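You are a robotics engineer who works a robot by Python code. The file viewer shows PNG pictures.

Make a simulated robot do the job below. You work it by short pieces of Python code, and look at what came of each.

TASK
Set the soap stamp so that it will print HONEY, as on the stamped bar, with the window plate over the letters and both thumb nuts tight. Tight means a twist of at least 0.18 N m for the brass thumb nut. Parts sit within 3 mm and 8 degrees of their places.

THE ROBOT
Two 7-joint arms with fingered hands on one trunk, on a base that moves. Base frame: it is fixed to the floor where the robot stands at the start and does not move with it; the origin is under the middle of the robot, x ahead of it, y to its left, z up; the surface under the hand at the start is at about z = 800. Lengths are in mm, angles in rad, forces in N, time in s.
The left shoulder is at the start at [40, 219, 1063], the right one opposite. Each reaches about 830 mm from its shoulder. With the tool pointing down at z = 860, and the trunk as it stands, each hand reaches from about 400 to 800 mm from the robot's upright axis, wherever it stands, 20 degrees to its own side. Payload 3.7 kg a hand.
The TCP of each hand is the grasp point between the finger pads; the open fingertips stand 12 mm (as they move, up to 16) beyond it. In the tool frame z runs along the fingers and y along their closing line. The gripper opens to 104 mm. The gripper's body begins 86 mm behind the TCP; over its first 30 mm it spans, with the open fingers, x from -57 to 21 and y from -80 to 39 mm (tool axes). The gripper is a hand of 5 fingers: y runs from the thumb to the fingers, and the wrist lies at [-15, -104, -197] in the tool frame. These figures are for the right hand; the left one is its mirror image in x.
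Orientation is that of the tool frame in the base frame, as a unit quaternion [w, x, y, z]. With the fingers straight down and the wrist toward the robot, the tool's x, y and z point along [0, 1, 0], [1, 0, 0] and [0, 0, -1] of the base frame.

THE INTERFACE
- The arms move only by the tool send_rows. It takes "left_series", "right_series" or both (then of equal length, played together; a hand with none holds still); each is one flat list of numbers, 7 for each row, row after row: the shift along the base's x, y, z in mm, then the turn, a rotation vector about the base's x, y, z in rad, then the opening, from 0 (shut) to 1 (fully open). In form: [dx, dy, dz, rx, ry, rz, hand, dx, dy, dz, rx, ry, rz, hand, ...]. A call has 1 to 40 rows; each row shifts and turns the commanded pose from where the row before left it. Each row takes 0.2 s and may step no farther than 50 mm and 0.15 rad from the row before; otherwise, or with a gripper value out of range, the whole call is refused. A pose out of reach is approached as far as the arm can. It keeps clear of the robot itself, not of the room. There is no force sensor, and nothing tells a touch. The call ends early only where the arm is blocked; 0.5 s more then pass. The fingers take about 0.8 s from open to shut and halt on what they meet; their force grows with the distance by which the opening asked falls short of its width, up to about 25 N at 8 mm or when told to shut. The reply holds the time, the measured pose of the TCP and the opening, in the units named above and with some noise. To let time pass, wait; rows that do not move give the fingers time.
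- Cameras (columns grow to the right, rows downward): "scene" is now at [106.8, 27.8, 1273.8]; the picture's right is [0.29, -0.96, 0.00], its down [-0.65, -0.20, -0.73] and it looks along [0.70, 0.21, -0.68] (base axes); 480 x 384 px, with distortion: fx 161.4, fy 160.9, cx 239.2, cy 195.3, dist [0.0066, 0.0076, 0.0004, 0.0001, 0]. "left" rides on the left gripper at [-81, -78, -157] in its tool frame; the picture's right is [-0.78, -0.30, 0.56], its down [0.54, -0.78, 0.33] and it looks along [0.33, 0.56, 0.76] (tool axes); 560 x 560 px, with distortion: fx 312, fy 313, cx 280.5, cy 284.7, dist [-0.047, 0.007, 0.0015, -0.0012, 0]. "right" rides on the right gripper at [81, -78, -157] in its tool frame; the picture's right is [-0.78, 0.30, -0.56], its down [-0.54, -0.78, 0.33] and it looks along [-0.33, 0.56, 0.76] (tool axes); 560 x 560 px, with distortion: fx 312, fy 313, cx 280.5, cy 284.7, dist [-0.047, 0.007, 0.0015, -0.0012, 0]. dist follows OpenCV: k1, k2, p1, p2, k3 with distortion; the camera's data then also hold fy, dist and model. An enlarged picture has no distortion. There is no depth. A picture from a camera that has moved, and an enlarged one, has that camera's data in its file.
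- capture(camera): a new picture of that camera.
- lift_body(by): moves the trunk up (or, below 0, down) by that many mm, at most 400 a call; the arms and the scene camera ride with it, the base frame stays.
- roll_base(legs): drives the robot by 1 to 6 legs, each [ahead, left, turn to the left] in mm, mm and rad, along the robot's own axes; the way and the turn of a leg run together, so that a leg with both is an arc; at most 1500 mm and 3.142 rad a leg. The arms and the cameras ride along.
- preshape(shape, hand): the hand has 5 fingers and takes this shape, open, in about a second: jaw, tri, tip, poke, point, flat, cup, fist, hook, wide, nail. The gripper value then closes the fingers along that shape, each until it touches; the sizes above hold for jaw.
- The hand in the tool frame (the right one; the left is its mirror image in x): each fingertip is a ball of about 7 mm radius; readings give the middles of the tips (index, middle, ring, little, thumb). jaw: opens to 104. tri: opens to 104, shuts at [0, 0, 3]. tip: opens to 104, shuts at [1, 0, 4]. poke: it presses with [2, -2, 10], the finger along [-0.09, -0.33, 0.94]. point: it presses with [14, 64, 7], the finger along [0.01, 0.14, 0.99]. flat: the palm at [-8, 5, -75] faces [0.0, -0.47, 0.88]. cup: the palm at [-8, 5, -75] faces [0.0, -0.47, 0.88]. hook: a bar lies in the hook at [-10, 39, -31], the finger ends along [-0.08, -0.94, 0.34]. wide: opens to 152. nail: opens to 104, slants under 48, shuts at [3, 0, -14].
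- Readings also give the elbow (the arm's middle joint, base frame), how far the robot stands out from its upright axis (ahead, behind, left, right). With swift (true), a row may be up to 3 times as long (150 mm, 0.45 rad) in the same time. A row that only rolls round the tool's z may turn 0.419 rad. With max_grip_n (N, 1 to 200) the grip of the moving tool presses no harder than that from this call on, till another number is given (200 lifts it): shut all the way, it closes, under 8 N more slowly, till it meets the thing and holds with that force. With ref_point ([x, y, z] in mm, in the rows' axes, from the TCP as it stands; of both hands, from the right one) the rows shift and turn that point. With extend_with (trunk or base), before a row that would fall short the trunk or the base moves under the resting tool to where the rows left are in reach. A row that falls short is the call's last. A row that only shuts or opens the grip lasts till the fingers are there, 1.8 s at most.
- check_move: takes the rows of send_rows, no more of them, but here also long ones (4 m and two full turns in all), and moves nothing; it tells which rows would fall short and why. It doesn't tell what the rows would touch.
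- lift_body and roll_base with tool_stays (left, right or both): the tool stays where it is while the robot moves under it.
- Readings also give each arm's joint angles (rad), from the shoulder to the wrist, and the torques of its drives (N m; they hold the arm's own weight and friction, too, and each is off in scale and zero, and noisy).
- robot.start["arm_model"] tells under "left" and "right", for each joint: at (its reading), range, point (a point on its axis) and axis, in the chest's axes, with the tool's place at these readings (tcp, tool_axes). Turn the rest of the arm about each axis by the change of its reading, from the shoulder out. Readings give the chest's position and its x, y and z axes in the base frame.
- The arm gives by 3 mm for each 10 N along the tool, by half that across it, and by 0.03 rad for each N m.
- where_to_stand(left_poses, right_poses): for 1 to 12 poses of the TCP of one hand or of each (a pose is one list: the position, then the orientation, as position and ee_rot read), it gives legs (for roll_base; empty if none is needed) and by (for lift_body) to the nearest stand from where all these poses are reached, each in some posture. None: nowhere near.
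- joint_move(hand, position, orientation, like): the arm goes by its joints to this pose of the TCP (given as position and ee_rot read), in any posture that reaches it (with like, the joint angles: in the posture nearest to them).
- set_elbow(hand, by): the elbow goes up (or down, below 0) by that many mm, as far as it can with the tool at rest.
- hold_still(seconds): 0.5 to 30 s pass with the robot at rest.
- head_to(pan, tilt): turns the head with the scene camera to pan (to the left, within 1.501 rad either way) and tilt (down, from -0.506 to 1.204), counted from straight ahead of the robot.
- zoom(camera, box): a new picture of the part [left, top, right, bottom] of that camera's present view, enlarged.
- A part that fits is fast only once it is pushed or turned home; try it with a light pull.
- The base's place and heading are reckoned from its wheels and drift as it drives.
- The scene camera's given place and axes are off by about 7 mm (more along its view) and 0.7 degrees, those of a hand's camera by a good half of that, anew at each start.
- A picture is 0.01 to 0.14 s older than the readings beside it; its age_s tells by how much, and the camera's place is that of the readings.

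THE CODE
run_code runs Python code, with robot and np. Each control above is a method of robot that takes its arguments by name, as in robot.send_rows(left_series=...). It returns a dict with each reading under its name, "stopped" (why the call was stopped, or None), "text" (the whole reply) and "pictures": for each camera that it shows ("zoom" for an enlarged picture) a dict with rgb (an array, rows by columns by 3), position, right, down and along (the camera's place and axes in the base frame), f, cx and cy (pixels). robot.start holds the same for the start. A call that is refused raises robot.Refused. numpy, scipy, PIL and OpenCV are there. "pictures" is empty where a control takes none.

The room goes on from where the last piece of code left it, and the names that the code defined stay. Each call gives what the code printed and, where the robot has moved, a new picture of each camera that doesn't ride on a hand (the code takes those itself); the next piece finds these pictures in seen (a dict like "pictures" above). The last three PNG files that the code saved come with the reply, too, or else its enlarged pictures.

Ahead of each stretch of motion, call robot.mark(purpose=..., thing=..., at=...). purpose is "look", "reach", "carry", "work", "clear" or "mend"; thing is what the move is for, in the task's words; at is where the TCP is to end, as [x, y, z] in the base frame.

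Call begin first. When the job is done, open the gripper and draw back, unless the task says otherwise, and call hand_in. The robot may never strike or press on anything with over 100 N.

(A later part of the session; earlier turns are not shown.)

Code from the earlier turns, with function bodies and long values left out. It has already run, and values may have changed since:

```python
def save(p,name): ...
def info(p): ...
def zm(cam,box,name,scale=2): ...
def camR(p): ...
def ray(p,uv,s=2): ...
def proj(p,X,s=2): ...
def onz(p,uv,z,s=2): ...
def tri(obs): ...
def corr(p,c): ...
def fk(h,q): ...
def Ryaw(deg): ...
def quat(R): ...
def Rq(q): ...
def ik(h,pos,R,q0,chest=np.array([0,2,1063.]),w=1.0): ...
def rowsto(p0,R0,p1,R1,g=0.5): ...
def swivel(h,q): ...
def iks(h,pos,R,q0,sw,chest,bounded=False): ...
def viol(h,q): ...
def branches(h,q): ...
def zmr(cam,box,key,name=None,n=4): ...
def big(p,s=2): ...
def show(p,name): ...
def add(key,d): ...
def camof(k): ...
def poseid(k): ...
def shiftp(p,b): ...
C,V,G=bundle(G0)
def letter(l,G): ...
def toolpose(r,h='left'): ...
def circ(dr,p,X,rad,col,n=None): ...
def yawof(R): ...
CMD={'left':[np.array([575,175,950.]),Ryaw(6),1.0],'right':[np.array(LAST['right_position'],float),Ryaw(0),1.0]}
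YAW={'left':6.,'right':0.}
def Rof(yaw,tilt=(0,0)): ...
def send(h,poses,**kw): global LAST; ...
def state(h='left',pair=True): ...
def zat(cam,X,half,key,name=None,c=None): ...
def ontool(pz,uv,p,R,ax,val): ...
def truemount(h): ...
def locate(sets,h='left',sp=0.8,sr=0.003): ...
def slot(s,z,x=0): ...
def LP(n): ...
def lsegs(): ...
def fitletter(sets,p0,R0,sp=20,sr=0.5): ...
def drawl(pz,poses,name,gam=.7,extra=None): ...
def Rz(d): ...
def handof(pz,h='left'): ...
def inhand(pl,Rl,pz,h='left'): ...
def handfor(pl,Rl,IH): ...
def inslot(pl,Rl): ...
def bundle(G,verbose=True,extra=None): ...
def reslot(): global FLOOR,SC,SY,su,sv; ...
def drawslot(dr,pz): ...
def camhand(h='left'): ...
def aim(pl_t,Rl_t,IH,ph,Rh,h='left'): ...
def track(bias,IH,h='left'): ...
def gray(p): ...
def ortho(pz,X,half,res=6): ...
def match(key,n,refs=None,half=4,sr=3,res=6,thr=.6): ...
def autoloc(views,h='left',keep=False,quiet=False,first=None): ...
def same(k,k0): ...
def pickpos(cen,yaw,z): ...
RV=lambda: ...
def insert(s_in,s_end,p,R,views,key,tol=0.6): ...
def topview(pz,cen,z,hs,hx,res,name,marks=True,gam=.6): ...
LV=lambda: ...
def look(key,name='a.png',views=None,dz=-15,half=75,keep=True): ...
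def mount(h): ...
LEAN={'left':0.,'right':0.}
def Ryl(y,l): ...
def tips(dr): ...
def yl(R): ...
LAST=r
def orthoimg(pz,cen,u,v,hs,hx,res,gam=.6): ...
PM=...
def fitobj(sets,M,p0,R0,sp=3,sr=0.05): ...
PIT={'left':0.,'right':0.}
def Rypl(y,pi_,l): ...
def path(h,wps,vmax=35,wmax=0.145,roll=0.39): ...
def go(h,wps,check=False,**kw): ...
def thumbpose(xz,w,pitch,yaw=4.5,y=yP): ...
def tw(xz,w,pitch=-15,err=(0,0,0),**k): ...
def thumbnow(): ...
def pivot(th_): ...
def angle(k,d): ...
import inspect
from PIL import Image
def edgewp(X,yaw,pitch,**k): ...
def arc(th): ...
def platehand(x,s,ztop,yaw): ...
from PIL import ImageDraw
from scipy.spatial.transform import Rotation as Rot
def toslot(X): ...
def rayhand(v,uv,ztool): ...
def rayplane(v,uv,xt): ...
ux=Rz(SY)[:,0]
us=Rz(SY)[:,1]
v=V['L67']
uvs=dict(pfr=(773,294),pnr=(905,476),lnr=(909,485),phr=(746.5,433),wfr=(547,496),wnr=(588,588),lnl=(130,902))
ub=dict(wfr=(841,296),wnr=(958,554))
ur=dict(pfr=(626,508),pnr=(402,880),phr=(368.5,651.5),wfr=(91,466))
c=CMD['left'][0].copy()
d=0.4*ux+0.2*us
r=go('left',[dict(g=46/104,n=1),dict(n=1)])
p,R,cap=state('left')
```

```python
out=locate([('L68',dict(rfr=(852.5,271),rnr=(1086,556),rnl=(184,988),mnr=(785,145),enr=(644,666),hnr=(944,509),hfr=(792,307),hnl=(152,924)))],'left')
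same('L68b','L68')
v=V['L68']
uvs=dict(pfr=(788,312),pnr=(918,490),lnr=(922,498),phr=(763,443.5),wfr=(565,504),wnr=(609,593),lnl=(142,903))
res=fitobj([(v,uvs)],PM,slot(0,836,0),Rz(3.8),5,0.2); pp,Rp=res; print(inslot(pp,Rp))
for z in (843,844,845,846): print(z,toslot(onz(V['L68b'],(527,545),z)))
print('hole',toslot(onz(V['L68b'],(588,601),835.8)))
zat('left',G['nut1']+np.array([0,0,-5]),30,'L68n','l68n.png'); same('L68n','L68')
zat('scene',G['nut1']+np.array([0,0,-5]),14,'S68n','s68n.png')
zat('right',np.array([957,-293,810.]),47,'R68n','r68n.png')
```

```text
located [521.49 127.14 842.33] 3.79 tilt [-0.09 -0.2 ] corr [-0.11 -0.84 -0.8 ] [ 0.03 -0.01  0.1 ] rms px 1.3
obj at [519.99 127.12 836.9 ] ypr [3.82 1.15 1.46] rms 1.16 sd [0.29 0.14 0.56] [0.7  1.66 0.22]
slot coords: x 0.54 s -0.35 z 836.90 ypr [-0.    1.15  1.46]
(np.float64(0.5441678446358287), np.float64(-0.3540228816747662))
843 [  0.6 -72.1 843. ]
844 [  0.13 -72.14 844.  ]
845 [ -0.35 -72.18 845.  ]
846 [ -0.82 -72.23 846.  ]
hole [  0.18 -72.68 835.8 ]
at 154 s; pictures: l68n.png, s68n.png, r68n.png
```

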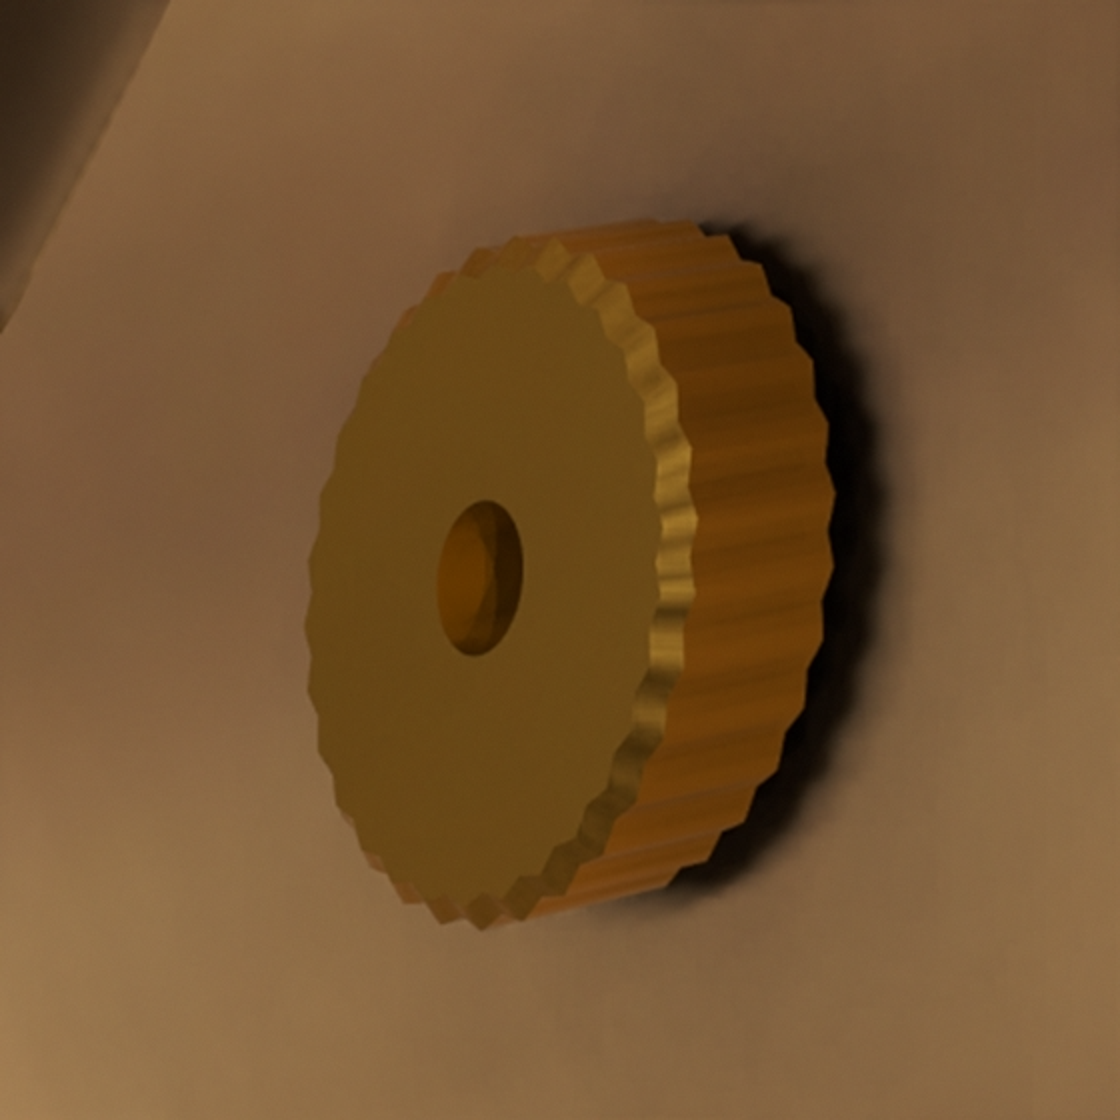

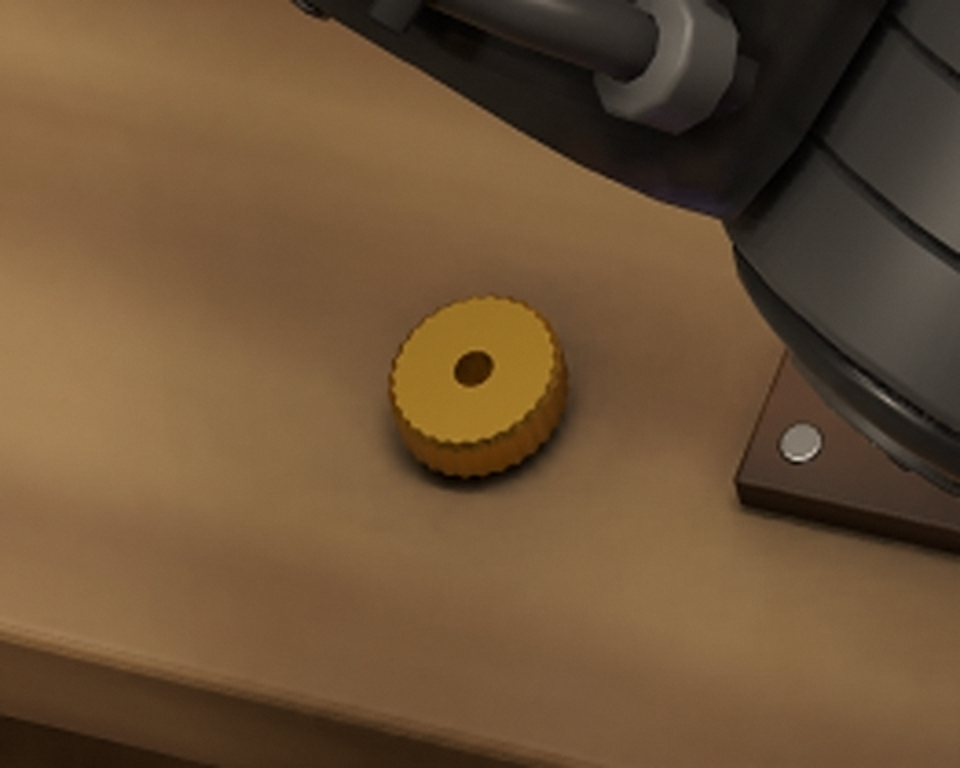

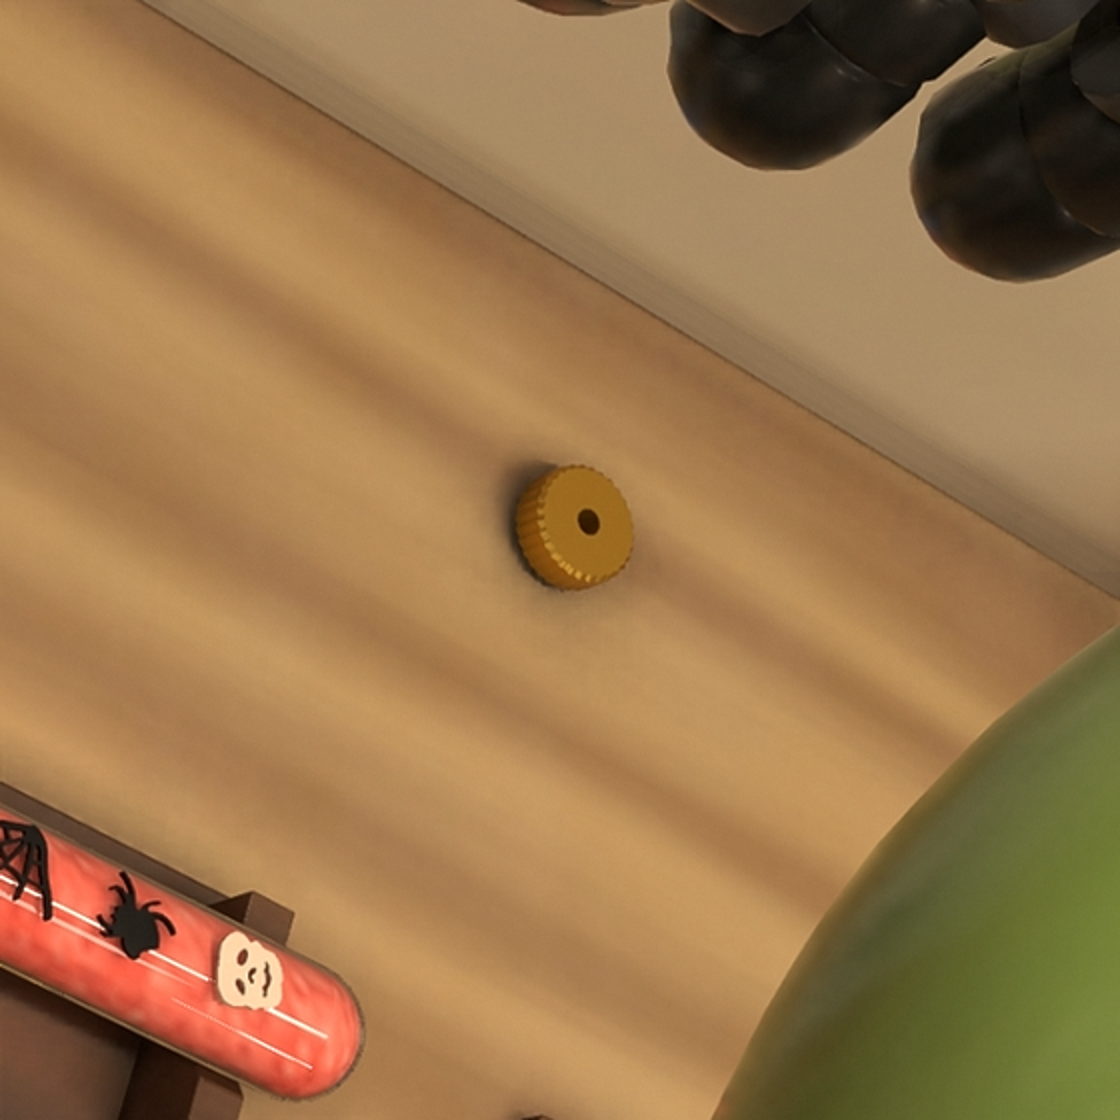

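```python
v=V['L68n']
for z in (813,814,815):
    c0=onz(v,(480,578),z)
    rim=[onz(v,uv,z-1.0) for uv in [(573,255),(630,286),(678,387),(697,518),(694,596),(666,737),(608,847),(527,919),(482,931),(405,904)]]
    top=[onz(v,uv,z) for uv in [(305,625),(322,495),(362,380),(318,748),(657,462),(659,597),(636,708)]]
    print(z,c0,'rim r',np.round([np.hypot(*(q-c0)[:2]) for q in rim],1),'top r',np.round([np.hypot(*(q-c0)[:2]) for q in top],1))
    for zb in (803,804,805,806):
        print('   bottom',zb,np.round([np.hypot(*(onz(v,uv,zb)-c0)[:2]) for uv in [(697,222),(761,264),(813,360),(835,493),(823,640),(777,770),(708,860)]],1))
    print('   hole',np.round([np.hypot(*(onz(v,uv,z)-c0)[:2]) for uv in [(486,500),(474,656),(437,583),(523,570)]],2))
print(onz(V['R68n'],(588.5,521.5),814))
print(LAST['text'])
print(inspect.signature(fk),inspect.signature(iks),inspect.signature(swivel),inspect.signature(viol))
for h in ('left','right'):
    print([np.round(j['range'],2).tolist() for j in robot.start['arm_model'][h]['joints']] if 'joints' in robot.start['arm_model'][h] else robot.start['arm_model'][h])
```

```text
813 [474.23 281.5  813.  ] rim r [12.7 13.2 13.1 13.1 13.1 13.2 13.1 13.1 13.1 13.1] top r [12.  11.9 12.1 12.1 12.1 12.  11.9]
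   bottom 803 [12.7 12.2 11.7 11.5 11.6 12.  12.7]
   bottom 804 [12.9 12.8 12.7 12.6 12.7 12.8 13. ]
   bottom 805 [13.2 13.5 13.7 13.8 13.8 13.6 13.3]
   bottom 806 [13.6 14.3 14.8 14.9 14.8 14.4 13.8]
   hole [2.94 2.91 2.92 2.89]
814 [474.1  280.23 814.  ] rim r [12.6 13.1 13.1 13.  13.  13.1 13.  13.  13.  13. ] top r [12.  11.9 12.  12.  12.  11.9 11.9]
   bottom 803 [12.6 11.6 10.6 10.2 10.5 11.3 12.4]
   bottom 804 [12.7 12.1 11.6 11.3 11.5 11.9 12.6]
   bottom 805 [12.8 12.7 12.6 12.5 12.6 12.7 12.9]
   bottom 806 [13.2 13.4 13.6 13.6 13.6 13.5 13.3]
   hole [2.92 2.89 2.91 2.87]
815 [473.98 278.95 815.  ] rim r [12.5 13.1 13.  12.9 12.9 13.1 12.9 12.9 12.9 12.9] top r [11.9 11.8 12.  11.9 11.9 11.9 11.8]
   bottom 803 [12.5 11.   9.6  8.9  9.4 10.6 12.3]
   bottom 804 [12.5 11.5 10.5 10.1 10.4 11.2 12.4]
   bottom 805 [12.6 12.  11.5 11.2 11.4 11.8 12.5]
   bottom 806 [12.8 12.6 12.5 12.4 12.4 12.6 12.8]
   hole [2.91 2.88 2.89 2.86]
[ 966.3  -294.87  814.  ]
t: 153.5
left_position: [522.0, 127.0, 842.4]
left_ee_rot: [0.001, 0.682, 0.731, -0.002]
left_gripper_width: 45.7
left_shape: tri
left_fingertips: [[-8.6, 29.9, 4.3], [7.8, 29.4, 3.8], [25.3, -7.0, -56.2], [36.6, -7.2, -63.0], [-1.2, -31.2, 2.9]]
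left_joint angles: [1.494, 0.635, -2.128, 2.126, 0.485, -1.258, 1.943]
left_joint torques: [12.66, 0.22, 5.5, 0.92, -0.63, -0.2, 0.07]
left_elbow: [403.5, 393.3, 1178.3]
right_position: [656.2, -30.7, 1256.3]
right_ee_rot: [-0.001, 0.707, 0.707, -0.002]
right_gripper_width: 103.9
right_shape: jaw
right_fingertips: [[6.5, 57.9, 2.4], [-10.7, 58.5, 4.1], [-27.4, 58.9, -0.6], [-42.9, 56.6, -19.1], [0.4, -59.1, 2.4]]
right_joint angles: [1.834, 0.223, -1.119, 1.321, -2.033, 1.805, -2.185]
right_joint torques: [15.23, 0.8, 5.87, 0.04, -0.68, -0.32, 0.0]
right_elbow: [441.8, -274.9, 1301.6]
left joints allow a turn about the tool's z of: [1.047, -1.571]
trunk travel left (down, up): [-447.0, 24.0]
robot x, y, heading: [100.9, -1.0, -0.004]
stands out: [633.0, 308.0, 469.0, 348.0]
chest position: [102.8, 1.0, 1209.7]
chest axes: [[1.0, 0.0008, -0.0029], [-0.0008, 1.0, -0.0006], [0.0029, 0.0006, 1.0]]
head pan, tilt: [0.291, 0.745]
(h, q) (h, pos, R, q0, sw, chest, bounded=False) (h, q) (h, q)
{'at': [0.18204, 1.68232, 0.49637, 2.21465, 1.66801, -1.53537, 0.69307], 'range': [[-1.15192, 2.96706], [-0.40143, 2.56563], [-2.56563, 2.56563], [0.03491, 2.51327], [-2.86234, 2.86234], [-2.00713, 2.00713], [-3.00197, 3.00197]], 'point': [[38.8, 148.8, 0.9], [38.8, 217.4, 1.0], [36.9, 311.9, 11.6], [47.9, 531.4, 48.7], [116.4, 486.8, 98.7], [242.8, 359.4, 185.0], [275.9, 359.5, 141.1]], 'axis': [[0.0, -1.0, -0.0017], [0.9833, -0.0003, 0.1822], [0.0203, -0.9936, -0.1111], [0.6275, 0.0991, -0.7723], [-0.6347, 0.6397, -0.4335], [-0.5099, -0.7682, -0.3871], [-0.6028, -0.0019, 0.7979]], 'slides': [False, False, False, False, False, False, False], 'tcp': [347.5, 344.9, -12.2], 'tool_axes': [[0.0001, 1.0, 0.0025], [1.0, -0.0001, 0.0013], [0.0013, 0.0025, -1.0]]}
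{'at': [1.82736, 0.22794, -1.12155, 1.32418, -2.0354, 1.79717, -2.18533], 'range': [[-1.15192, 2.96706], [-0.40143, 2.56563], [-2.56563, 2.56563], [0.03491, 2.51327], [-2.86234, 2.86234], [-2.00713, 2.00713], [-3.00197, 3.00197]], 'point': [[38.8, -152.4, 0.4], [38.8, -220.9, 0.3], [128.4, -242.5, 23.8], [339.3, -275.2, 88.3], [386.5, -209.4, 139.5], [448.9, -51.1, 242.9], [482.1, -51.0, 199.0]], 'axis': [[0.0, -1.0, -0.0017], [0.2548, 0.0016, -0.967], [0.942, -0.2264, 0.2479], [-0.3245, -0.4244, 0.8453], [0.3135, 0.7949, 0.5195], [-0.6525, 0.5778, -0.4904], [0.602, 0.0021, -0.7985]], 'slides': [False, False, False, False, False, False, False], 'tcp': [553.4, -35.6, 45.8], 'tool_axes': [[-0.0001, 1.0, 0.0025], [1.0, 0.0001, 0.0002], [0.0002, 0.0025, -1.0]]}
at 154 s; pictures: none, as the robot has not moved
```

```python
SL=slot(72.2,847,0.1); SR=slot(-72.2,847,0.1); print(SL,SR)
def rows_for(h,path):
    # path: list of (p,yaw[,pitch]) ; long rows allowed for check_move
    p,R,g=CMD[h][0].copy(),CMD[h][1].copy(),CMD[h][2]; out=[]
    for w in path:
        Rn=Rypl(w[1],w[2] if len(w)>2 else 0,0); pn=np.array(w[0],float)
        out+=list(pn-p)+list(Rot.from_matrix(Rn@R.T).as_rotvec())+[float(g)]
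        p,R=pn,Rn
    return [float(a) for a in out]
N1=np.array([474.1,280.2,814.])
for y0 in (60,80,95):
    path=[((521,126,880),4),(N1+[0,0,50],y0),(N1,y0),(N1+[0,0,60],y0),(SL+[0,0,25],y0),(SL+[0,0,8],y0)]+[(SL+[0,0,8],y) for y in np.arange(y0-20,-250,-20)]
    r=robot.check_move(left_series=rows_for('left',path))
    print(y0,[w[1] for w in path]); print(r['text']); print()
```

```text
[514.7  199.49 847.  ] [524.34  55.41 847.  ]
60 [4, 60, 60, 60, 60, 60, np.int64(40), np.int64(20), np.int64(0), np.int64(-20), np.int64(-40), np.int64(-60), np.int64(-80), np.int64(-100), np.int64(-120), np.int64(-140), np.int64(-160), np.int64(-180), np.int64(-200), np.int64(-220), np.int64(-240)]
every row is in reach
left fingertips at the last pose, as now bent (base frame): [[508.0, 231.0, 852.0], [493.0, 222.0, 852.0], [497.0, 182.0, 912.0], [486.0, 176.0, 919.0], [530.0, 174.0, 853.0]]

80 [4, 80, 80, 80, 80, 80, np.int64(60), np.int64(40), np.int64(20), np.int64(0), np.int64(-20), np.int64(-40), np.int64(-60), np.int64(-80), np.int64(-100), np.int64(-120), np.int64(-140), np.int64(-160), np.int64(-180), np.int64(-200), np.int64(-220), np.int64(-240)]
every row is in reach
left fingertips at the last pose, as now bent (base frame): [[508.0, 231.0, 852.0], [493.0, 222.0, 852.0], [497.0, 182.0, 912.0], [486.0, 176.0, 919.0], [530.0, 174.0, 853.0]]

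95 [4, 95, 95, 95, 95, 95, np.int64(75), np.int64(55), np.int64(35), np.int64(15), np.int64(-5), np.int64(-25), np.int64(-45), np.int64(-65), np.int64(-85), np.int64(-105), np.int64(-125), np.int64(-145), np.int64(-165), np.int64(-185), np.int64(-205), np.int64(-225), np.int64(-245)]
left hand would fall short: row 23 (row 23: joint 7 at its end (1 is at the shoulder); short by 0.0 mm and 0.105 rad; another posture of the arm reaches the last pose; with extend_with the robot looks for a place from which the rows are in reach)
left fingertips at the last pose, as now bent (base frame): [[510.0, 231.0, 852.0], [495.0, 224.0, 852.0], [495.0, 184.0, 912.0], [484.0, 178.0, 919.0], [528.0, 172.0, 853.0]]
at 154 s; pictures: scene
```

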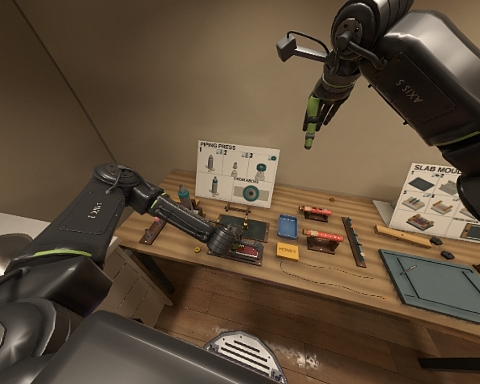

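```python
c=CMD['left'][0].copy()
def dirv(y): return np.array([np.cos(np.radians(y)),np.sin(np.radians(y)),0])
Y0=60
tg=N1-1.1*dirv(Y0)-np.array([-0.3,1.0,1.6])
robot.mark(purpose='reach',thing='brass thumb nut (near one)',at=[float(a) for a in tg])
wps=[dict(p=c+np.array([0,0,22]),n=1),dict(p=c+np.array([-3,14,42]),yaw=9,n=1),dict(p=np.array([492,225,884.]),yaw=37,g=40/104,n=4),
     dict(p=tg+np.array([3,-10,48]),yaw=53,g=37/104,n=2),dict(p=tg+np.array([0,0,20]),yaw=Y0,n=2),dict(n=1)]
r=go('left',wps)
p,R,cap=state('left')
zat('left',N1+np.array([0,0,0]),110,'L69','l69.png')
zat('scene',slot(0,840,0),32,'S69','s69.png')
Image.fromarray(cap['rgb']).resize((1120,1120),Image.LANCZOS).save('l69full.png')
```

```text
Traceback (most recent call last):
  File "code123", line 9, in <module>
    r=go('left',wps)
  File "code70", line 13, in go
    pts=path(h,wps); r=None
TypeError: 'list' object is not callable
at 154 s; pictures: none, as the robot has not moved
```

```python
import linecache
def path(h,wps,vmax=35,wmax=0.145,roll=0.39):
    a0=np.r_[CMD[h][0],YAW[h],PIT[h],LEAN[h],CMD[h][2]]; out=[]
    for w in wps:
        a1=np.r_[np.array(w.get('p',a0[:3]),float),w.get('yaw',a0[3]),w.get('pitch',a0[4]),w.get('lean',a0[5]),w.get('g',a0[6])]
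        d=np.linalg.norm(a1[:3]-a0[:3]); wm=roll if (d<1e-6 and not a1[4:6].any() and not a0[4:6].any()) else wmax
        n=w.get('n') or max(1,int(np.ceil(max(d/w.get('v',vmax),np.radians(np.linalg.norm(a1[3:6]-a0[3:6]))/wm)-1e-9)))
        out+=[a0+(a1-a0)*i/n for i in range(1,n+1)]; a0=a1
    return out
print(CMD['left'][0],YAW,PIT,LEAN)
c=CMD['left'][0].copy()
wps=[dict(p=c+np.array([0,0,22]),n=1),dict(p=c+np.array([-3,14,42]),yaw=9,n=1),dict(p=np.array([492,225,884.]),yaw=37,g=40/104,n=4),
     dict(p=tg+np.array([3,-10,48]),yaw=53,g=37/104,n=2),dict(p=tg+np.array([0,0,20]),yaw=Y0,n=2),dict(n=1)]
robot.mark(purpose='reach',thing='brass thumb nut (near one)',at=[float(a) for a in tg])
r=go('left',wps)
p,R,cap=state('left')
zat('left',N1+np.array([0,0,0]),110,'L69','l69.png')
zat('scene',slot(0,840,0),32,'S69','s69.png')
Image.fromarray(cap['rgb']).resize((1120,1120),Image.LANCZOS).save('l69full.png')
```

```text
[521.81 125.82 839.6 ] {'left': np.float64(4.1), 'right': 0.0} {'left': np.float64(0.0), 'right': 0.0} {'left': np.float64(0.0), 'right': 0.0}
left t 156.3 cmd [473.85 278.25 832.4 ] 60.0 | cam-derived [474.96 280.95 834.45] 59.77 tilt [-0.06 -0.1 ] | read [475.2, 279.2, 834.1] w 38.1 tips [-8.5, 25.5, 4.3] [-0.5, -25.7, 3.0]
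at 156 s; pictures: scene, l69.png, s69.png, l69full.png
```

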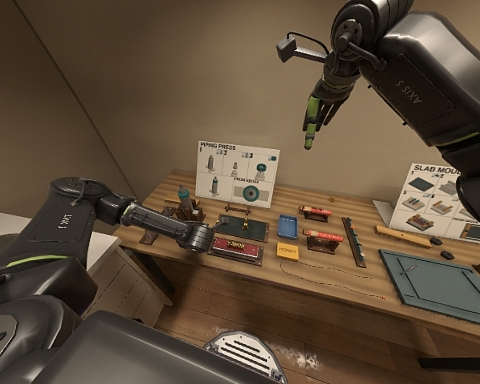

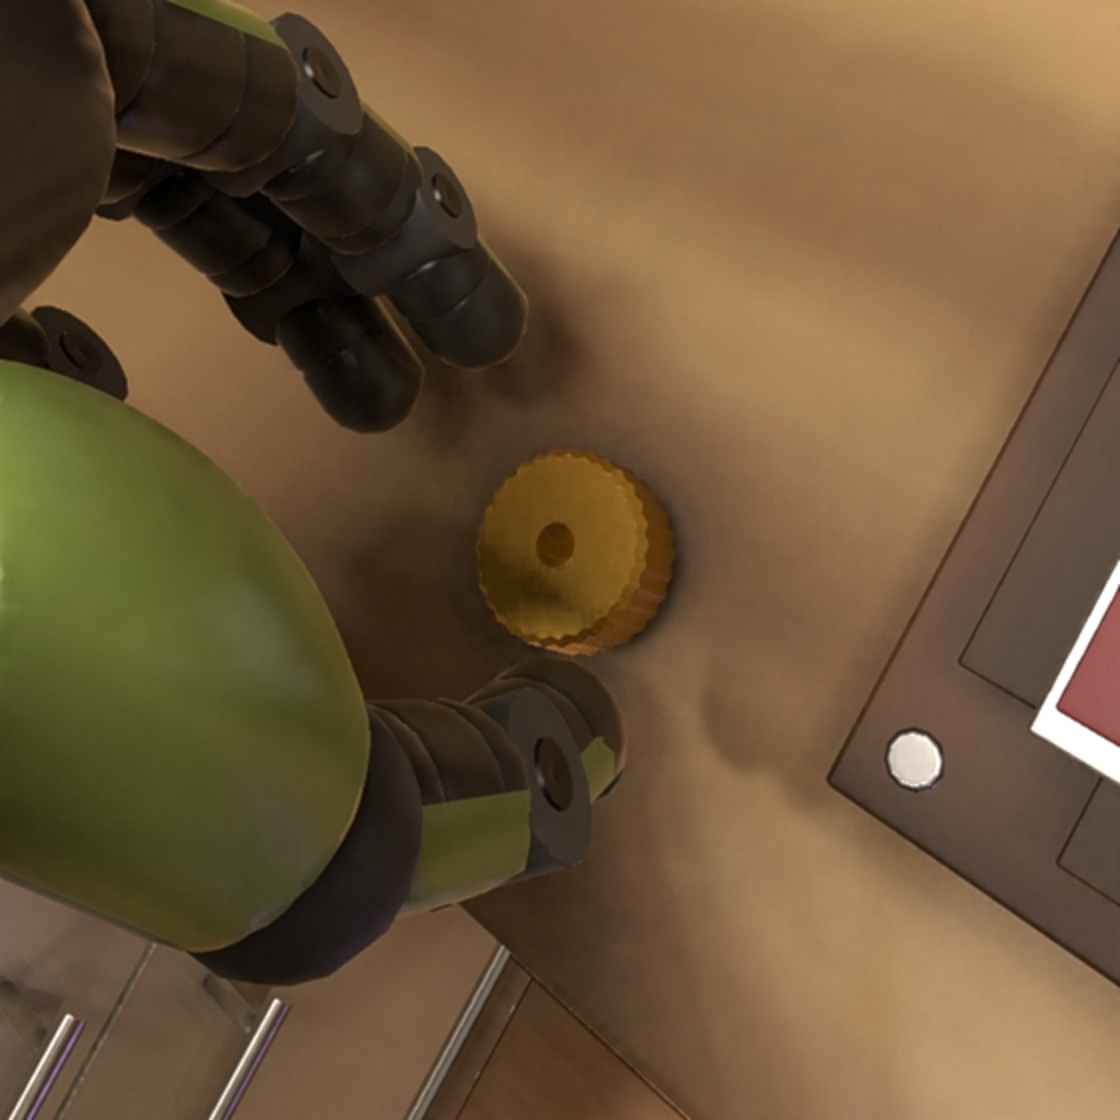

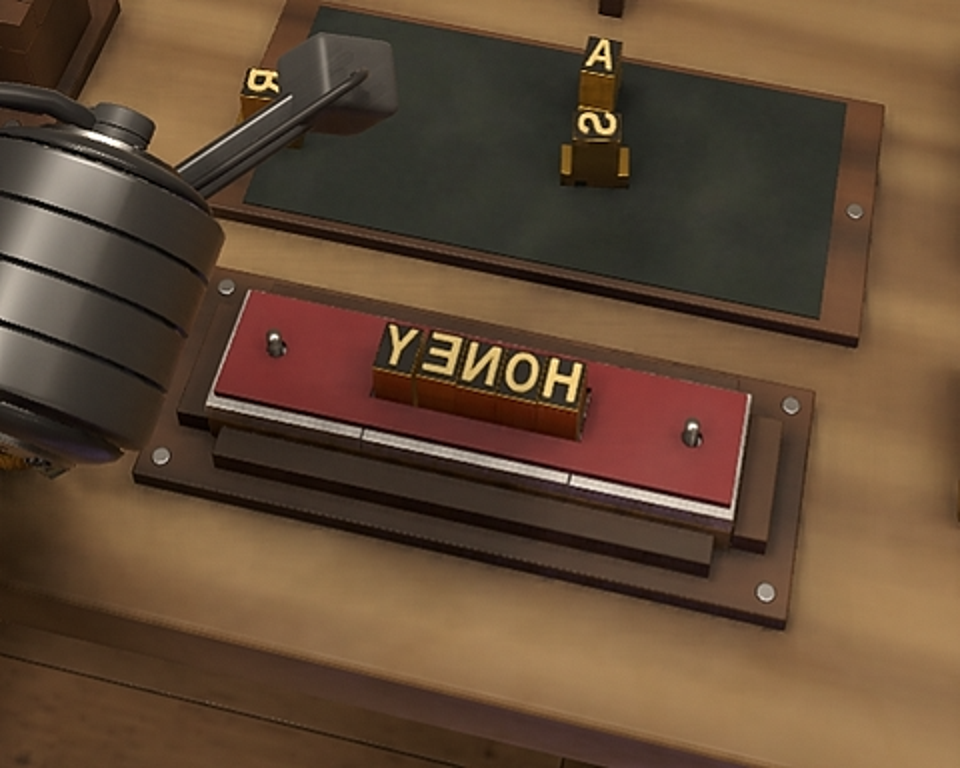

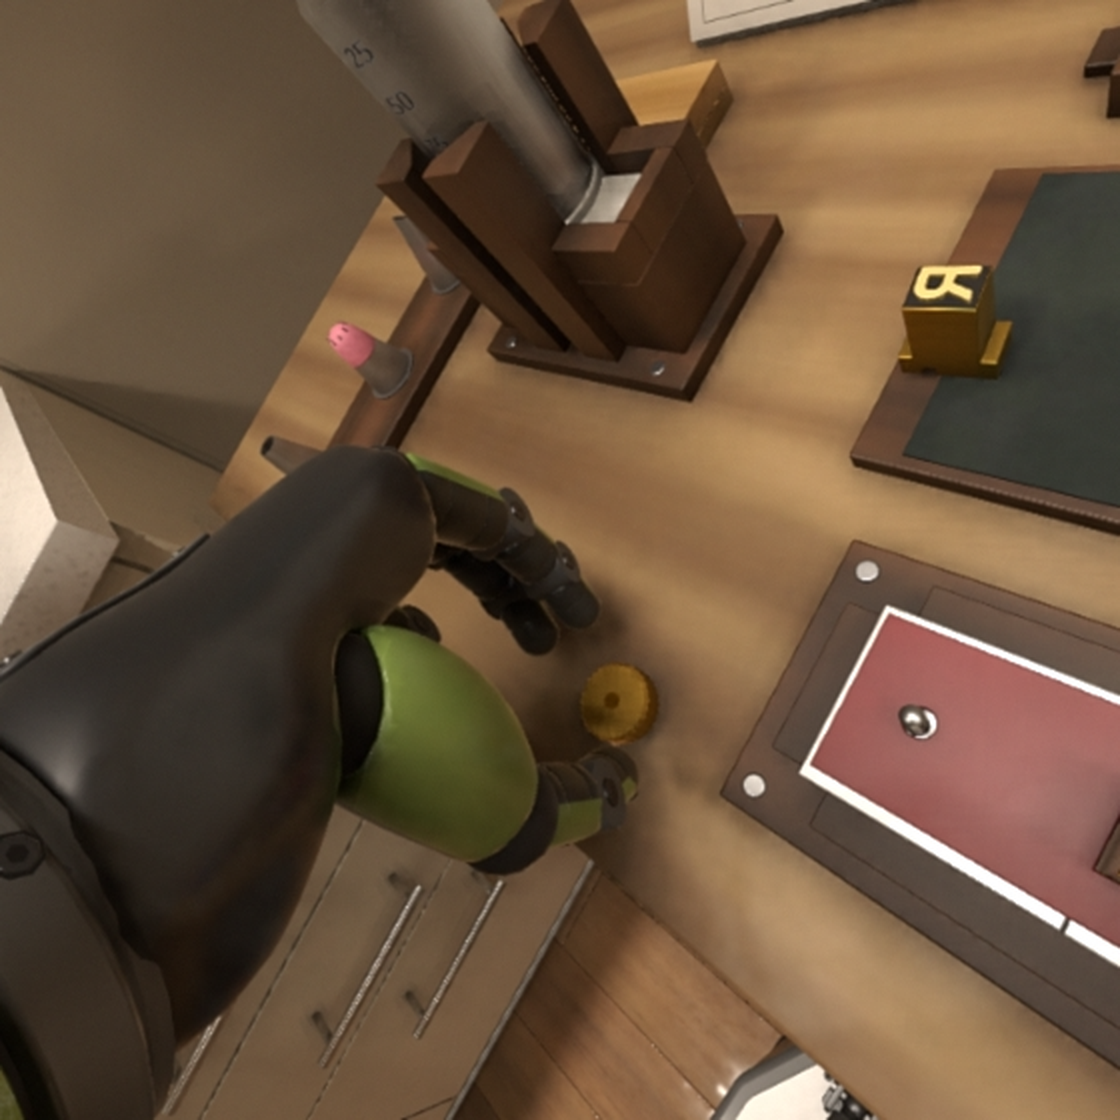

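```python
zat('left',slot(68,825,0),115,'L69s','l69s.png')
v=V['L69s']
print({n:proj(v,G[n]) for n in ('rfl','rnl','hfl','hnl','enl','mnl')},proj(v,SL-[0,0,2.7]))
print('nut',onz(V['L69'],(555.5,544),814), 'in hand',R.T@(onz(V['L69'],(555.5,544),814)-p))
```

```text
{'rfl': array([[481.49, 155.67]]), 'rnl': array([[219.37, 651.04]]), 'hfl': array([[531.91, 236.51]]), 'hnl': array([[325.48, 622.14]]), 'enl': array([[ 971.1 , 1018.02]]), 'mnl': array([[ 571.64, -114.14]])} [[592.39 496.69]]
nut [475.02 280.87 814.  ] in hand [-0.1  -0.   20.45]
at 156 s; pictures: l69s.png
```

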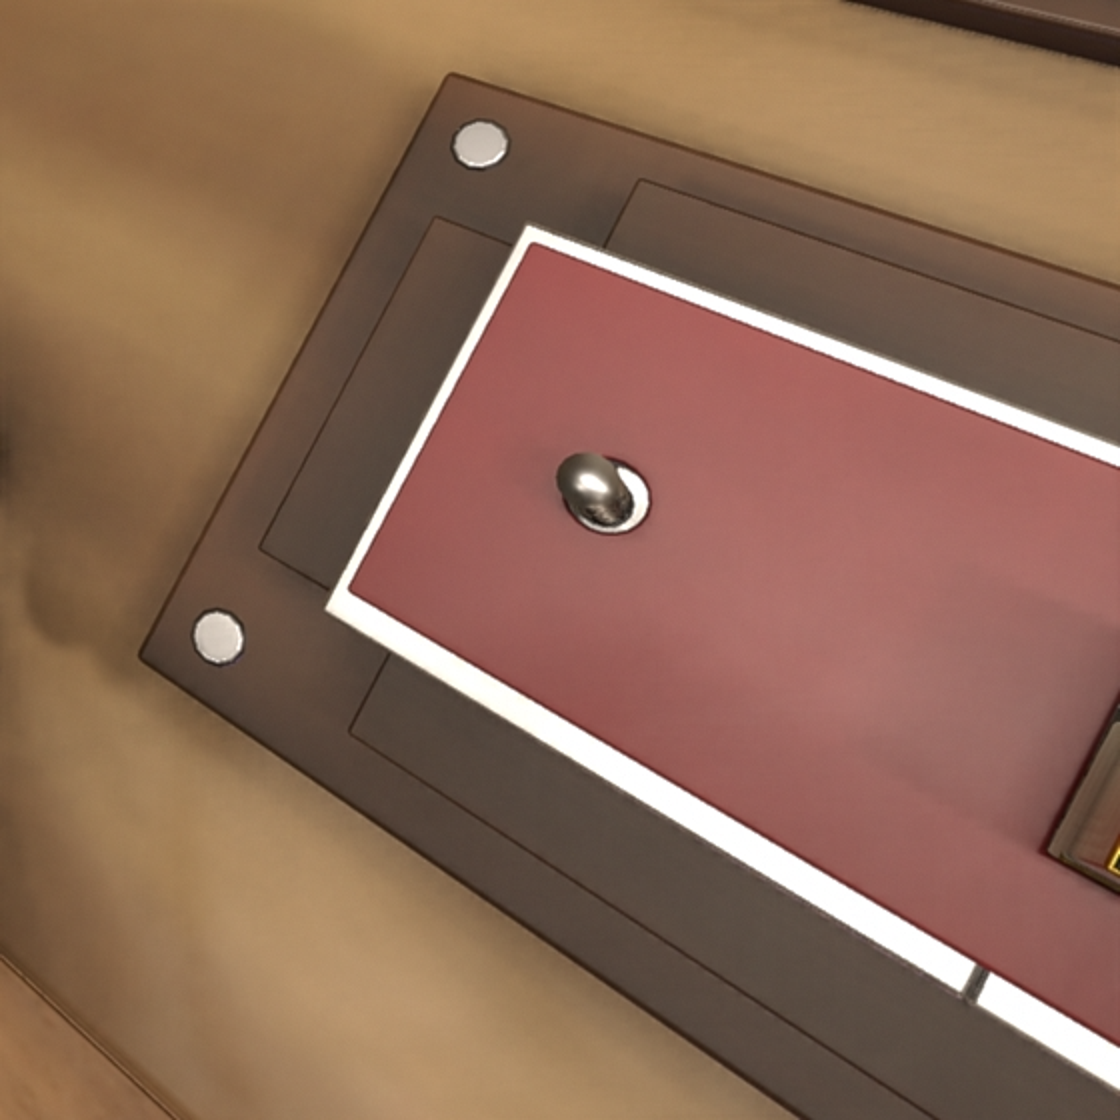

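```python
out=locate([('L69s',dict(rfl=(480.5,144.5),rnl=(218.5,636.5),hfl=(527,224),hnl=(325,608),enl=(968,1001)))],'left')
same('L69','L69s')
v=V['L69s']
print('stud',toslot(onz(v,(585,482),844.4)),'hole',toslot(onz(v,(607,495),835.8)))
ph,Rh=handof(v); nt=onz(V['L69'],(555.5,544),814); print('nut',nt,'hand',ph,'in hand',Rh.T@(nt-ph))
for n,uv in dict(pfl=(531,243),pnl=(347,591)).items(): G[n+'2']=onz(v,uv,835.8); print(n,toslot(G[n+'2']))
c=CMD['left'][0].copy()
want=nt-1.0*dirv(Y0); want[2]=814.0
d=want-ph; print('move',d)
r=go('left',[dict(p=c+d*[1,1,0.6],n=1),dict(p=c+d,n=2),dict(n=1),dict(g=0,n=1)],max_grip_n=5)
print(r['left_gripper_width'],r['left_fingertips'],r['left_position'])
zat('left',nt,70,'L70','l70.png')
if 18<r['left_gripper_width']<28:
    c=CMD['left'][0].copy()
    t2=SL-1.0*dirv(Y0)+(c-want); t2[2]=c[2]+(847+5-801.4)
    robot.mark(purpose='carry',thing='brass thumb nut (near one)',at=[float(a) for a in t2-[0,0,10]])
    r=go('left',[dict(p=c+np.array([0,0,8]),n=1),dict(p=c+np.array([2,-4,28]),n=1),dict(p=c+np.array([10,-20,50]),n=2),dict(p=t2+np.array([-8,16,4]),n=2),dict(p=t2,n=2),dict(n=1)])
    print(r['left_gripper_width'],r['left_fingertips'])
    p,R,cap=state('left')
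    zat('left',SL+[0,0,0],130,'L71','l71.png')
```

```text
located [473.83 280.23 834.09] 59.83 tilt [-0.19 -0.17] corr [ 0.11  0.9  -0.09] [-0.15 -0.01  0.04] rms px 1.45
stud [ -0.12  72.56 844.4 ] hole [  0.35  71.86 835.8 ]
nut [473.9  279.91 814.  ] hand [473.83 280.23 834.09] in hand [-0.25 -0.16 20.09]
pfl [ 19.95  87.7  835.8 ]
pnl [-19.63  87.72 835.8 ]
move [ -0.42  -1.19 -20.09]
20.8 [[-8.2, 18.3, 3.9], [9.7, 15.4, 4.0], [25.3, -7.3, -55.6], [35.8, -7.9, -63.2], [-0.8, -19.5, 2.1]] [474.1, 278.4, 813.6]
20.9 [[-9.2, 16.0, 3.8], [8.6, 16.8, 4.3], [25.4, -6.2, -61.2], [36.2, -6.9, -67.2], [-0.8, -19.5, 2.1]]
left t 160.6 cmd [514.23 196.63 862.91] 60.0 | cam-derived [514.37 198.65 862.43] 59.8 tilt [-0.11 -0.02] | read [514.1, 197.7, 863.4] w 20.9 tips [-9.2, 16.0, 3.8] [-0.8, -19.5, 2.1]
at 161 s; pictures: scene, l70.png, l71.png
```

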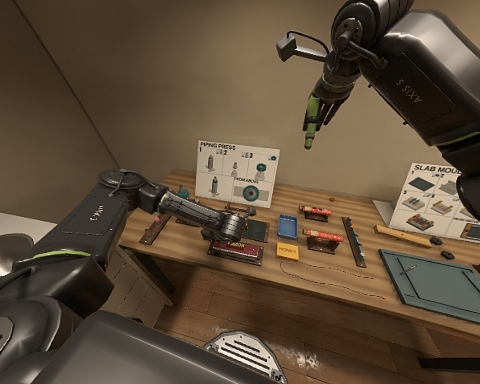

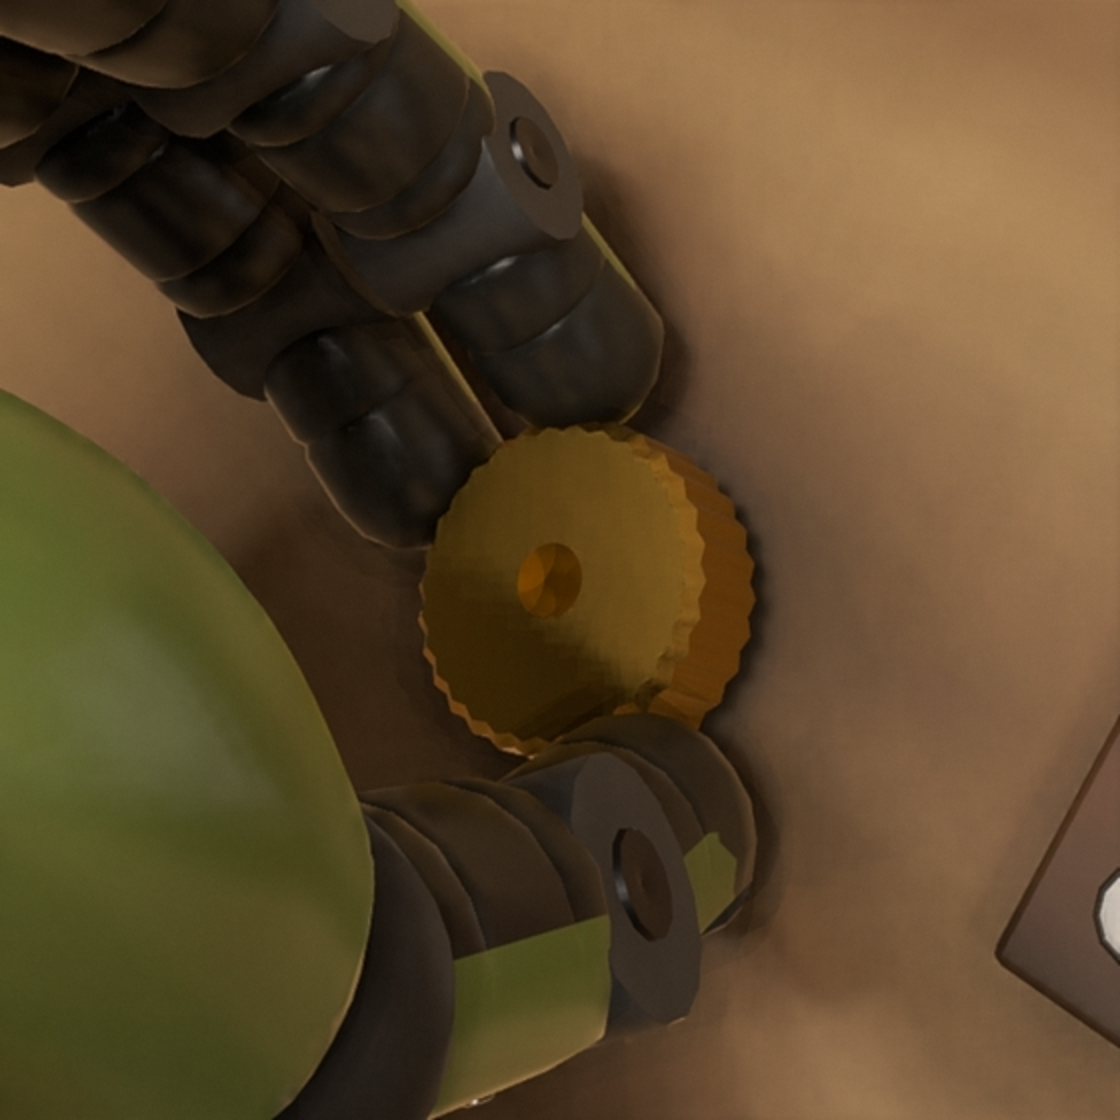

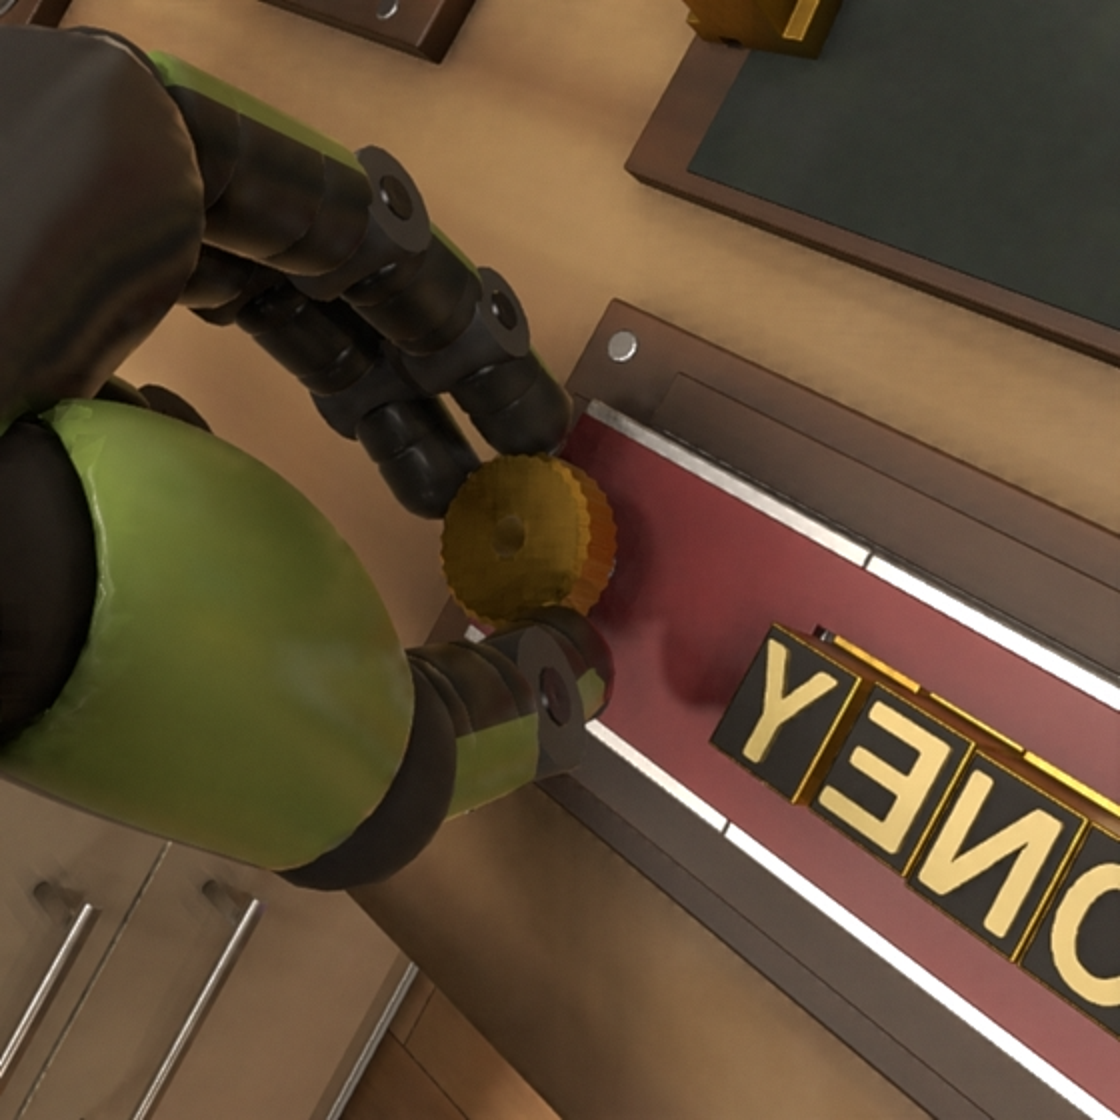

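```python
v=V['L70']; ph,Rh=handof(v); n0=Rh.T@(onz(v,(549.5,580),814)-ph); print('nut top in hand at pick',n0,ph)
print({n:proj(V['L71'],G[n]) for n in ('rfl','hfl','efl','enl','mnl')})
out=locate([('L71',dict(rfl=(622,346),hfl=(591,400),efl=(871,556),enl=(723,833),mnl=(688,171)))],'left')
v=V['L71']; ph,Rh=handof(v)
print('pred',proj(v,ph+Rh@n0))
zat('left',ph+Rh@n0+[0,0,-3],47,'L71b','l71b.png'); same('L71b','L71')
def drawnut(key,X,ax,name):
    v=V[key]; im=big(v) if not isinstance(big(v),np.ndarray) else Image.fromarray(big(v))
    im=im.convert('RGB'); d=ImageDraw.Draw(im)
    a=np.asarray(ax,float); e1=np.cross(a,[1,0,0]); e1/=np.linalg.norm(e1); e2=np.cross(a,e1)
    for rr,dz,col in ((2.9,0,'cyan'),(12,0,'cyan'),(13,-1,'lime'),(13,-9,'magenta')):
        for t in np.linspace(0,2*np.pi,60,endpoint=False):
            u=proj(v,X+dz*a+rr*(np.cos(t)*e1+np.sin(t)*e2))[0]; d.ellipse([u[0]-1,u[1]-1,u[0]+1,u[1]+1],fill=col)
    im.save(name)
drawnut('L71b',ph+Rh@n0,[0,0,1],'l71c.png')
print('nut top',toslot(ph+Rh@n0))
```

```text
nut top in hand at pick [-0.3   0.03  0.99] [471.77 279.57 814.99]
{'rfl': array([[619.81, 347.58]]), 'hfl': array([[591.54, 402.43]]), 'efl': array([[870.14, 553.23]]), 'enl': array([[718.64, 836.85]]), 'mnl': array([[686.88, 171.94]])}
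located [514.04 198.54 862.82] 59.8 tilt [-0.17 -0.03] corr [-0.25  0.05 -0.34] [-0.04 -0.01  0.04] rms px 1.95
pred [[508.33 538.12]]
nut top [ -0.36  71.15 861.82]
at 161 s; pictures: l71b.png, l71c.png
```

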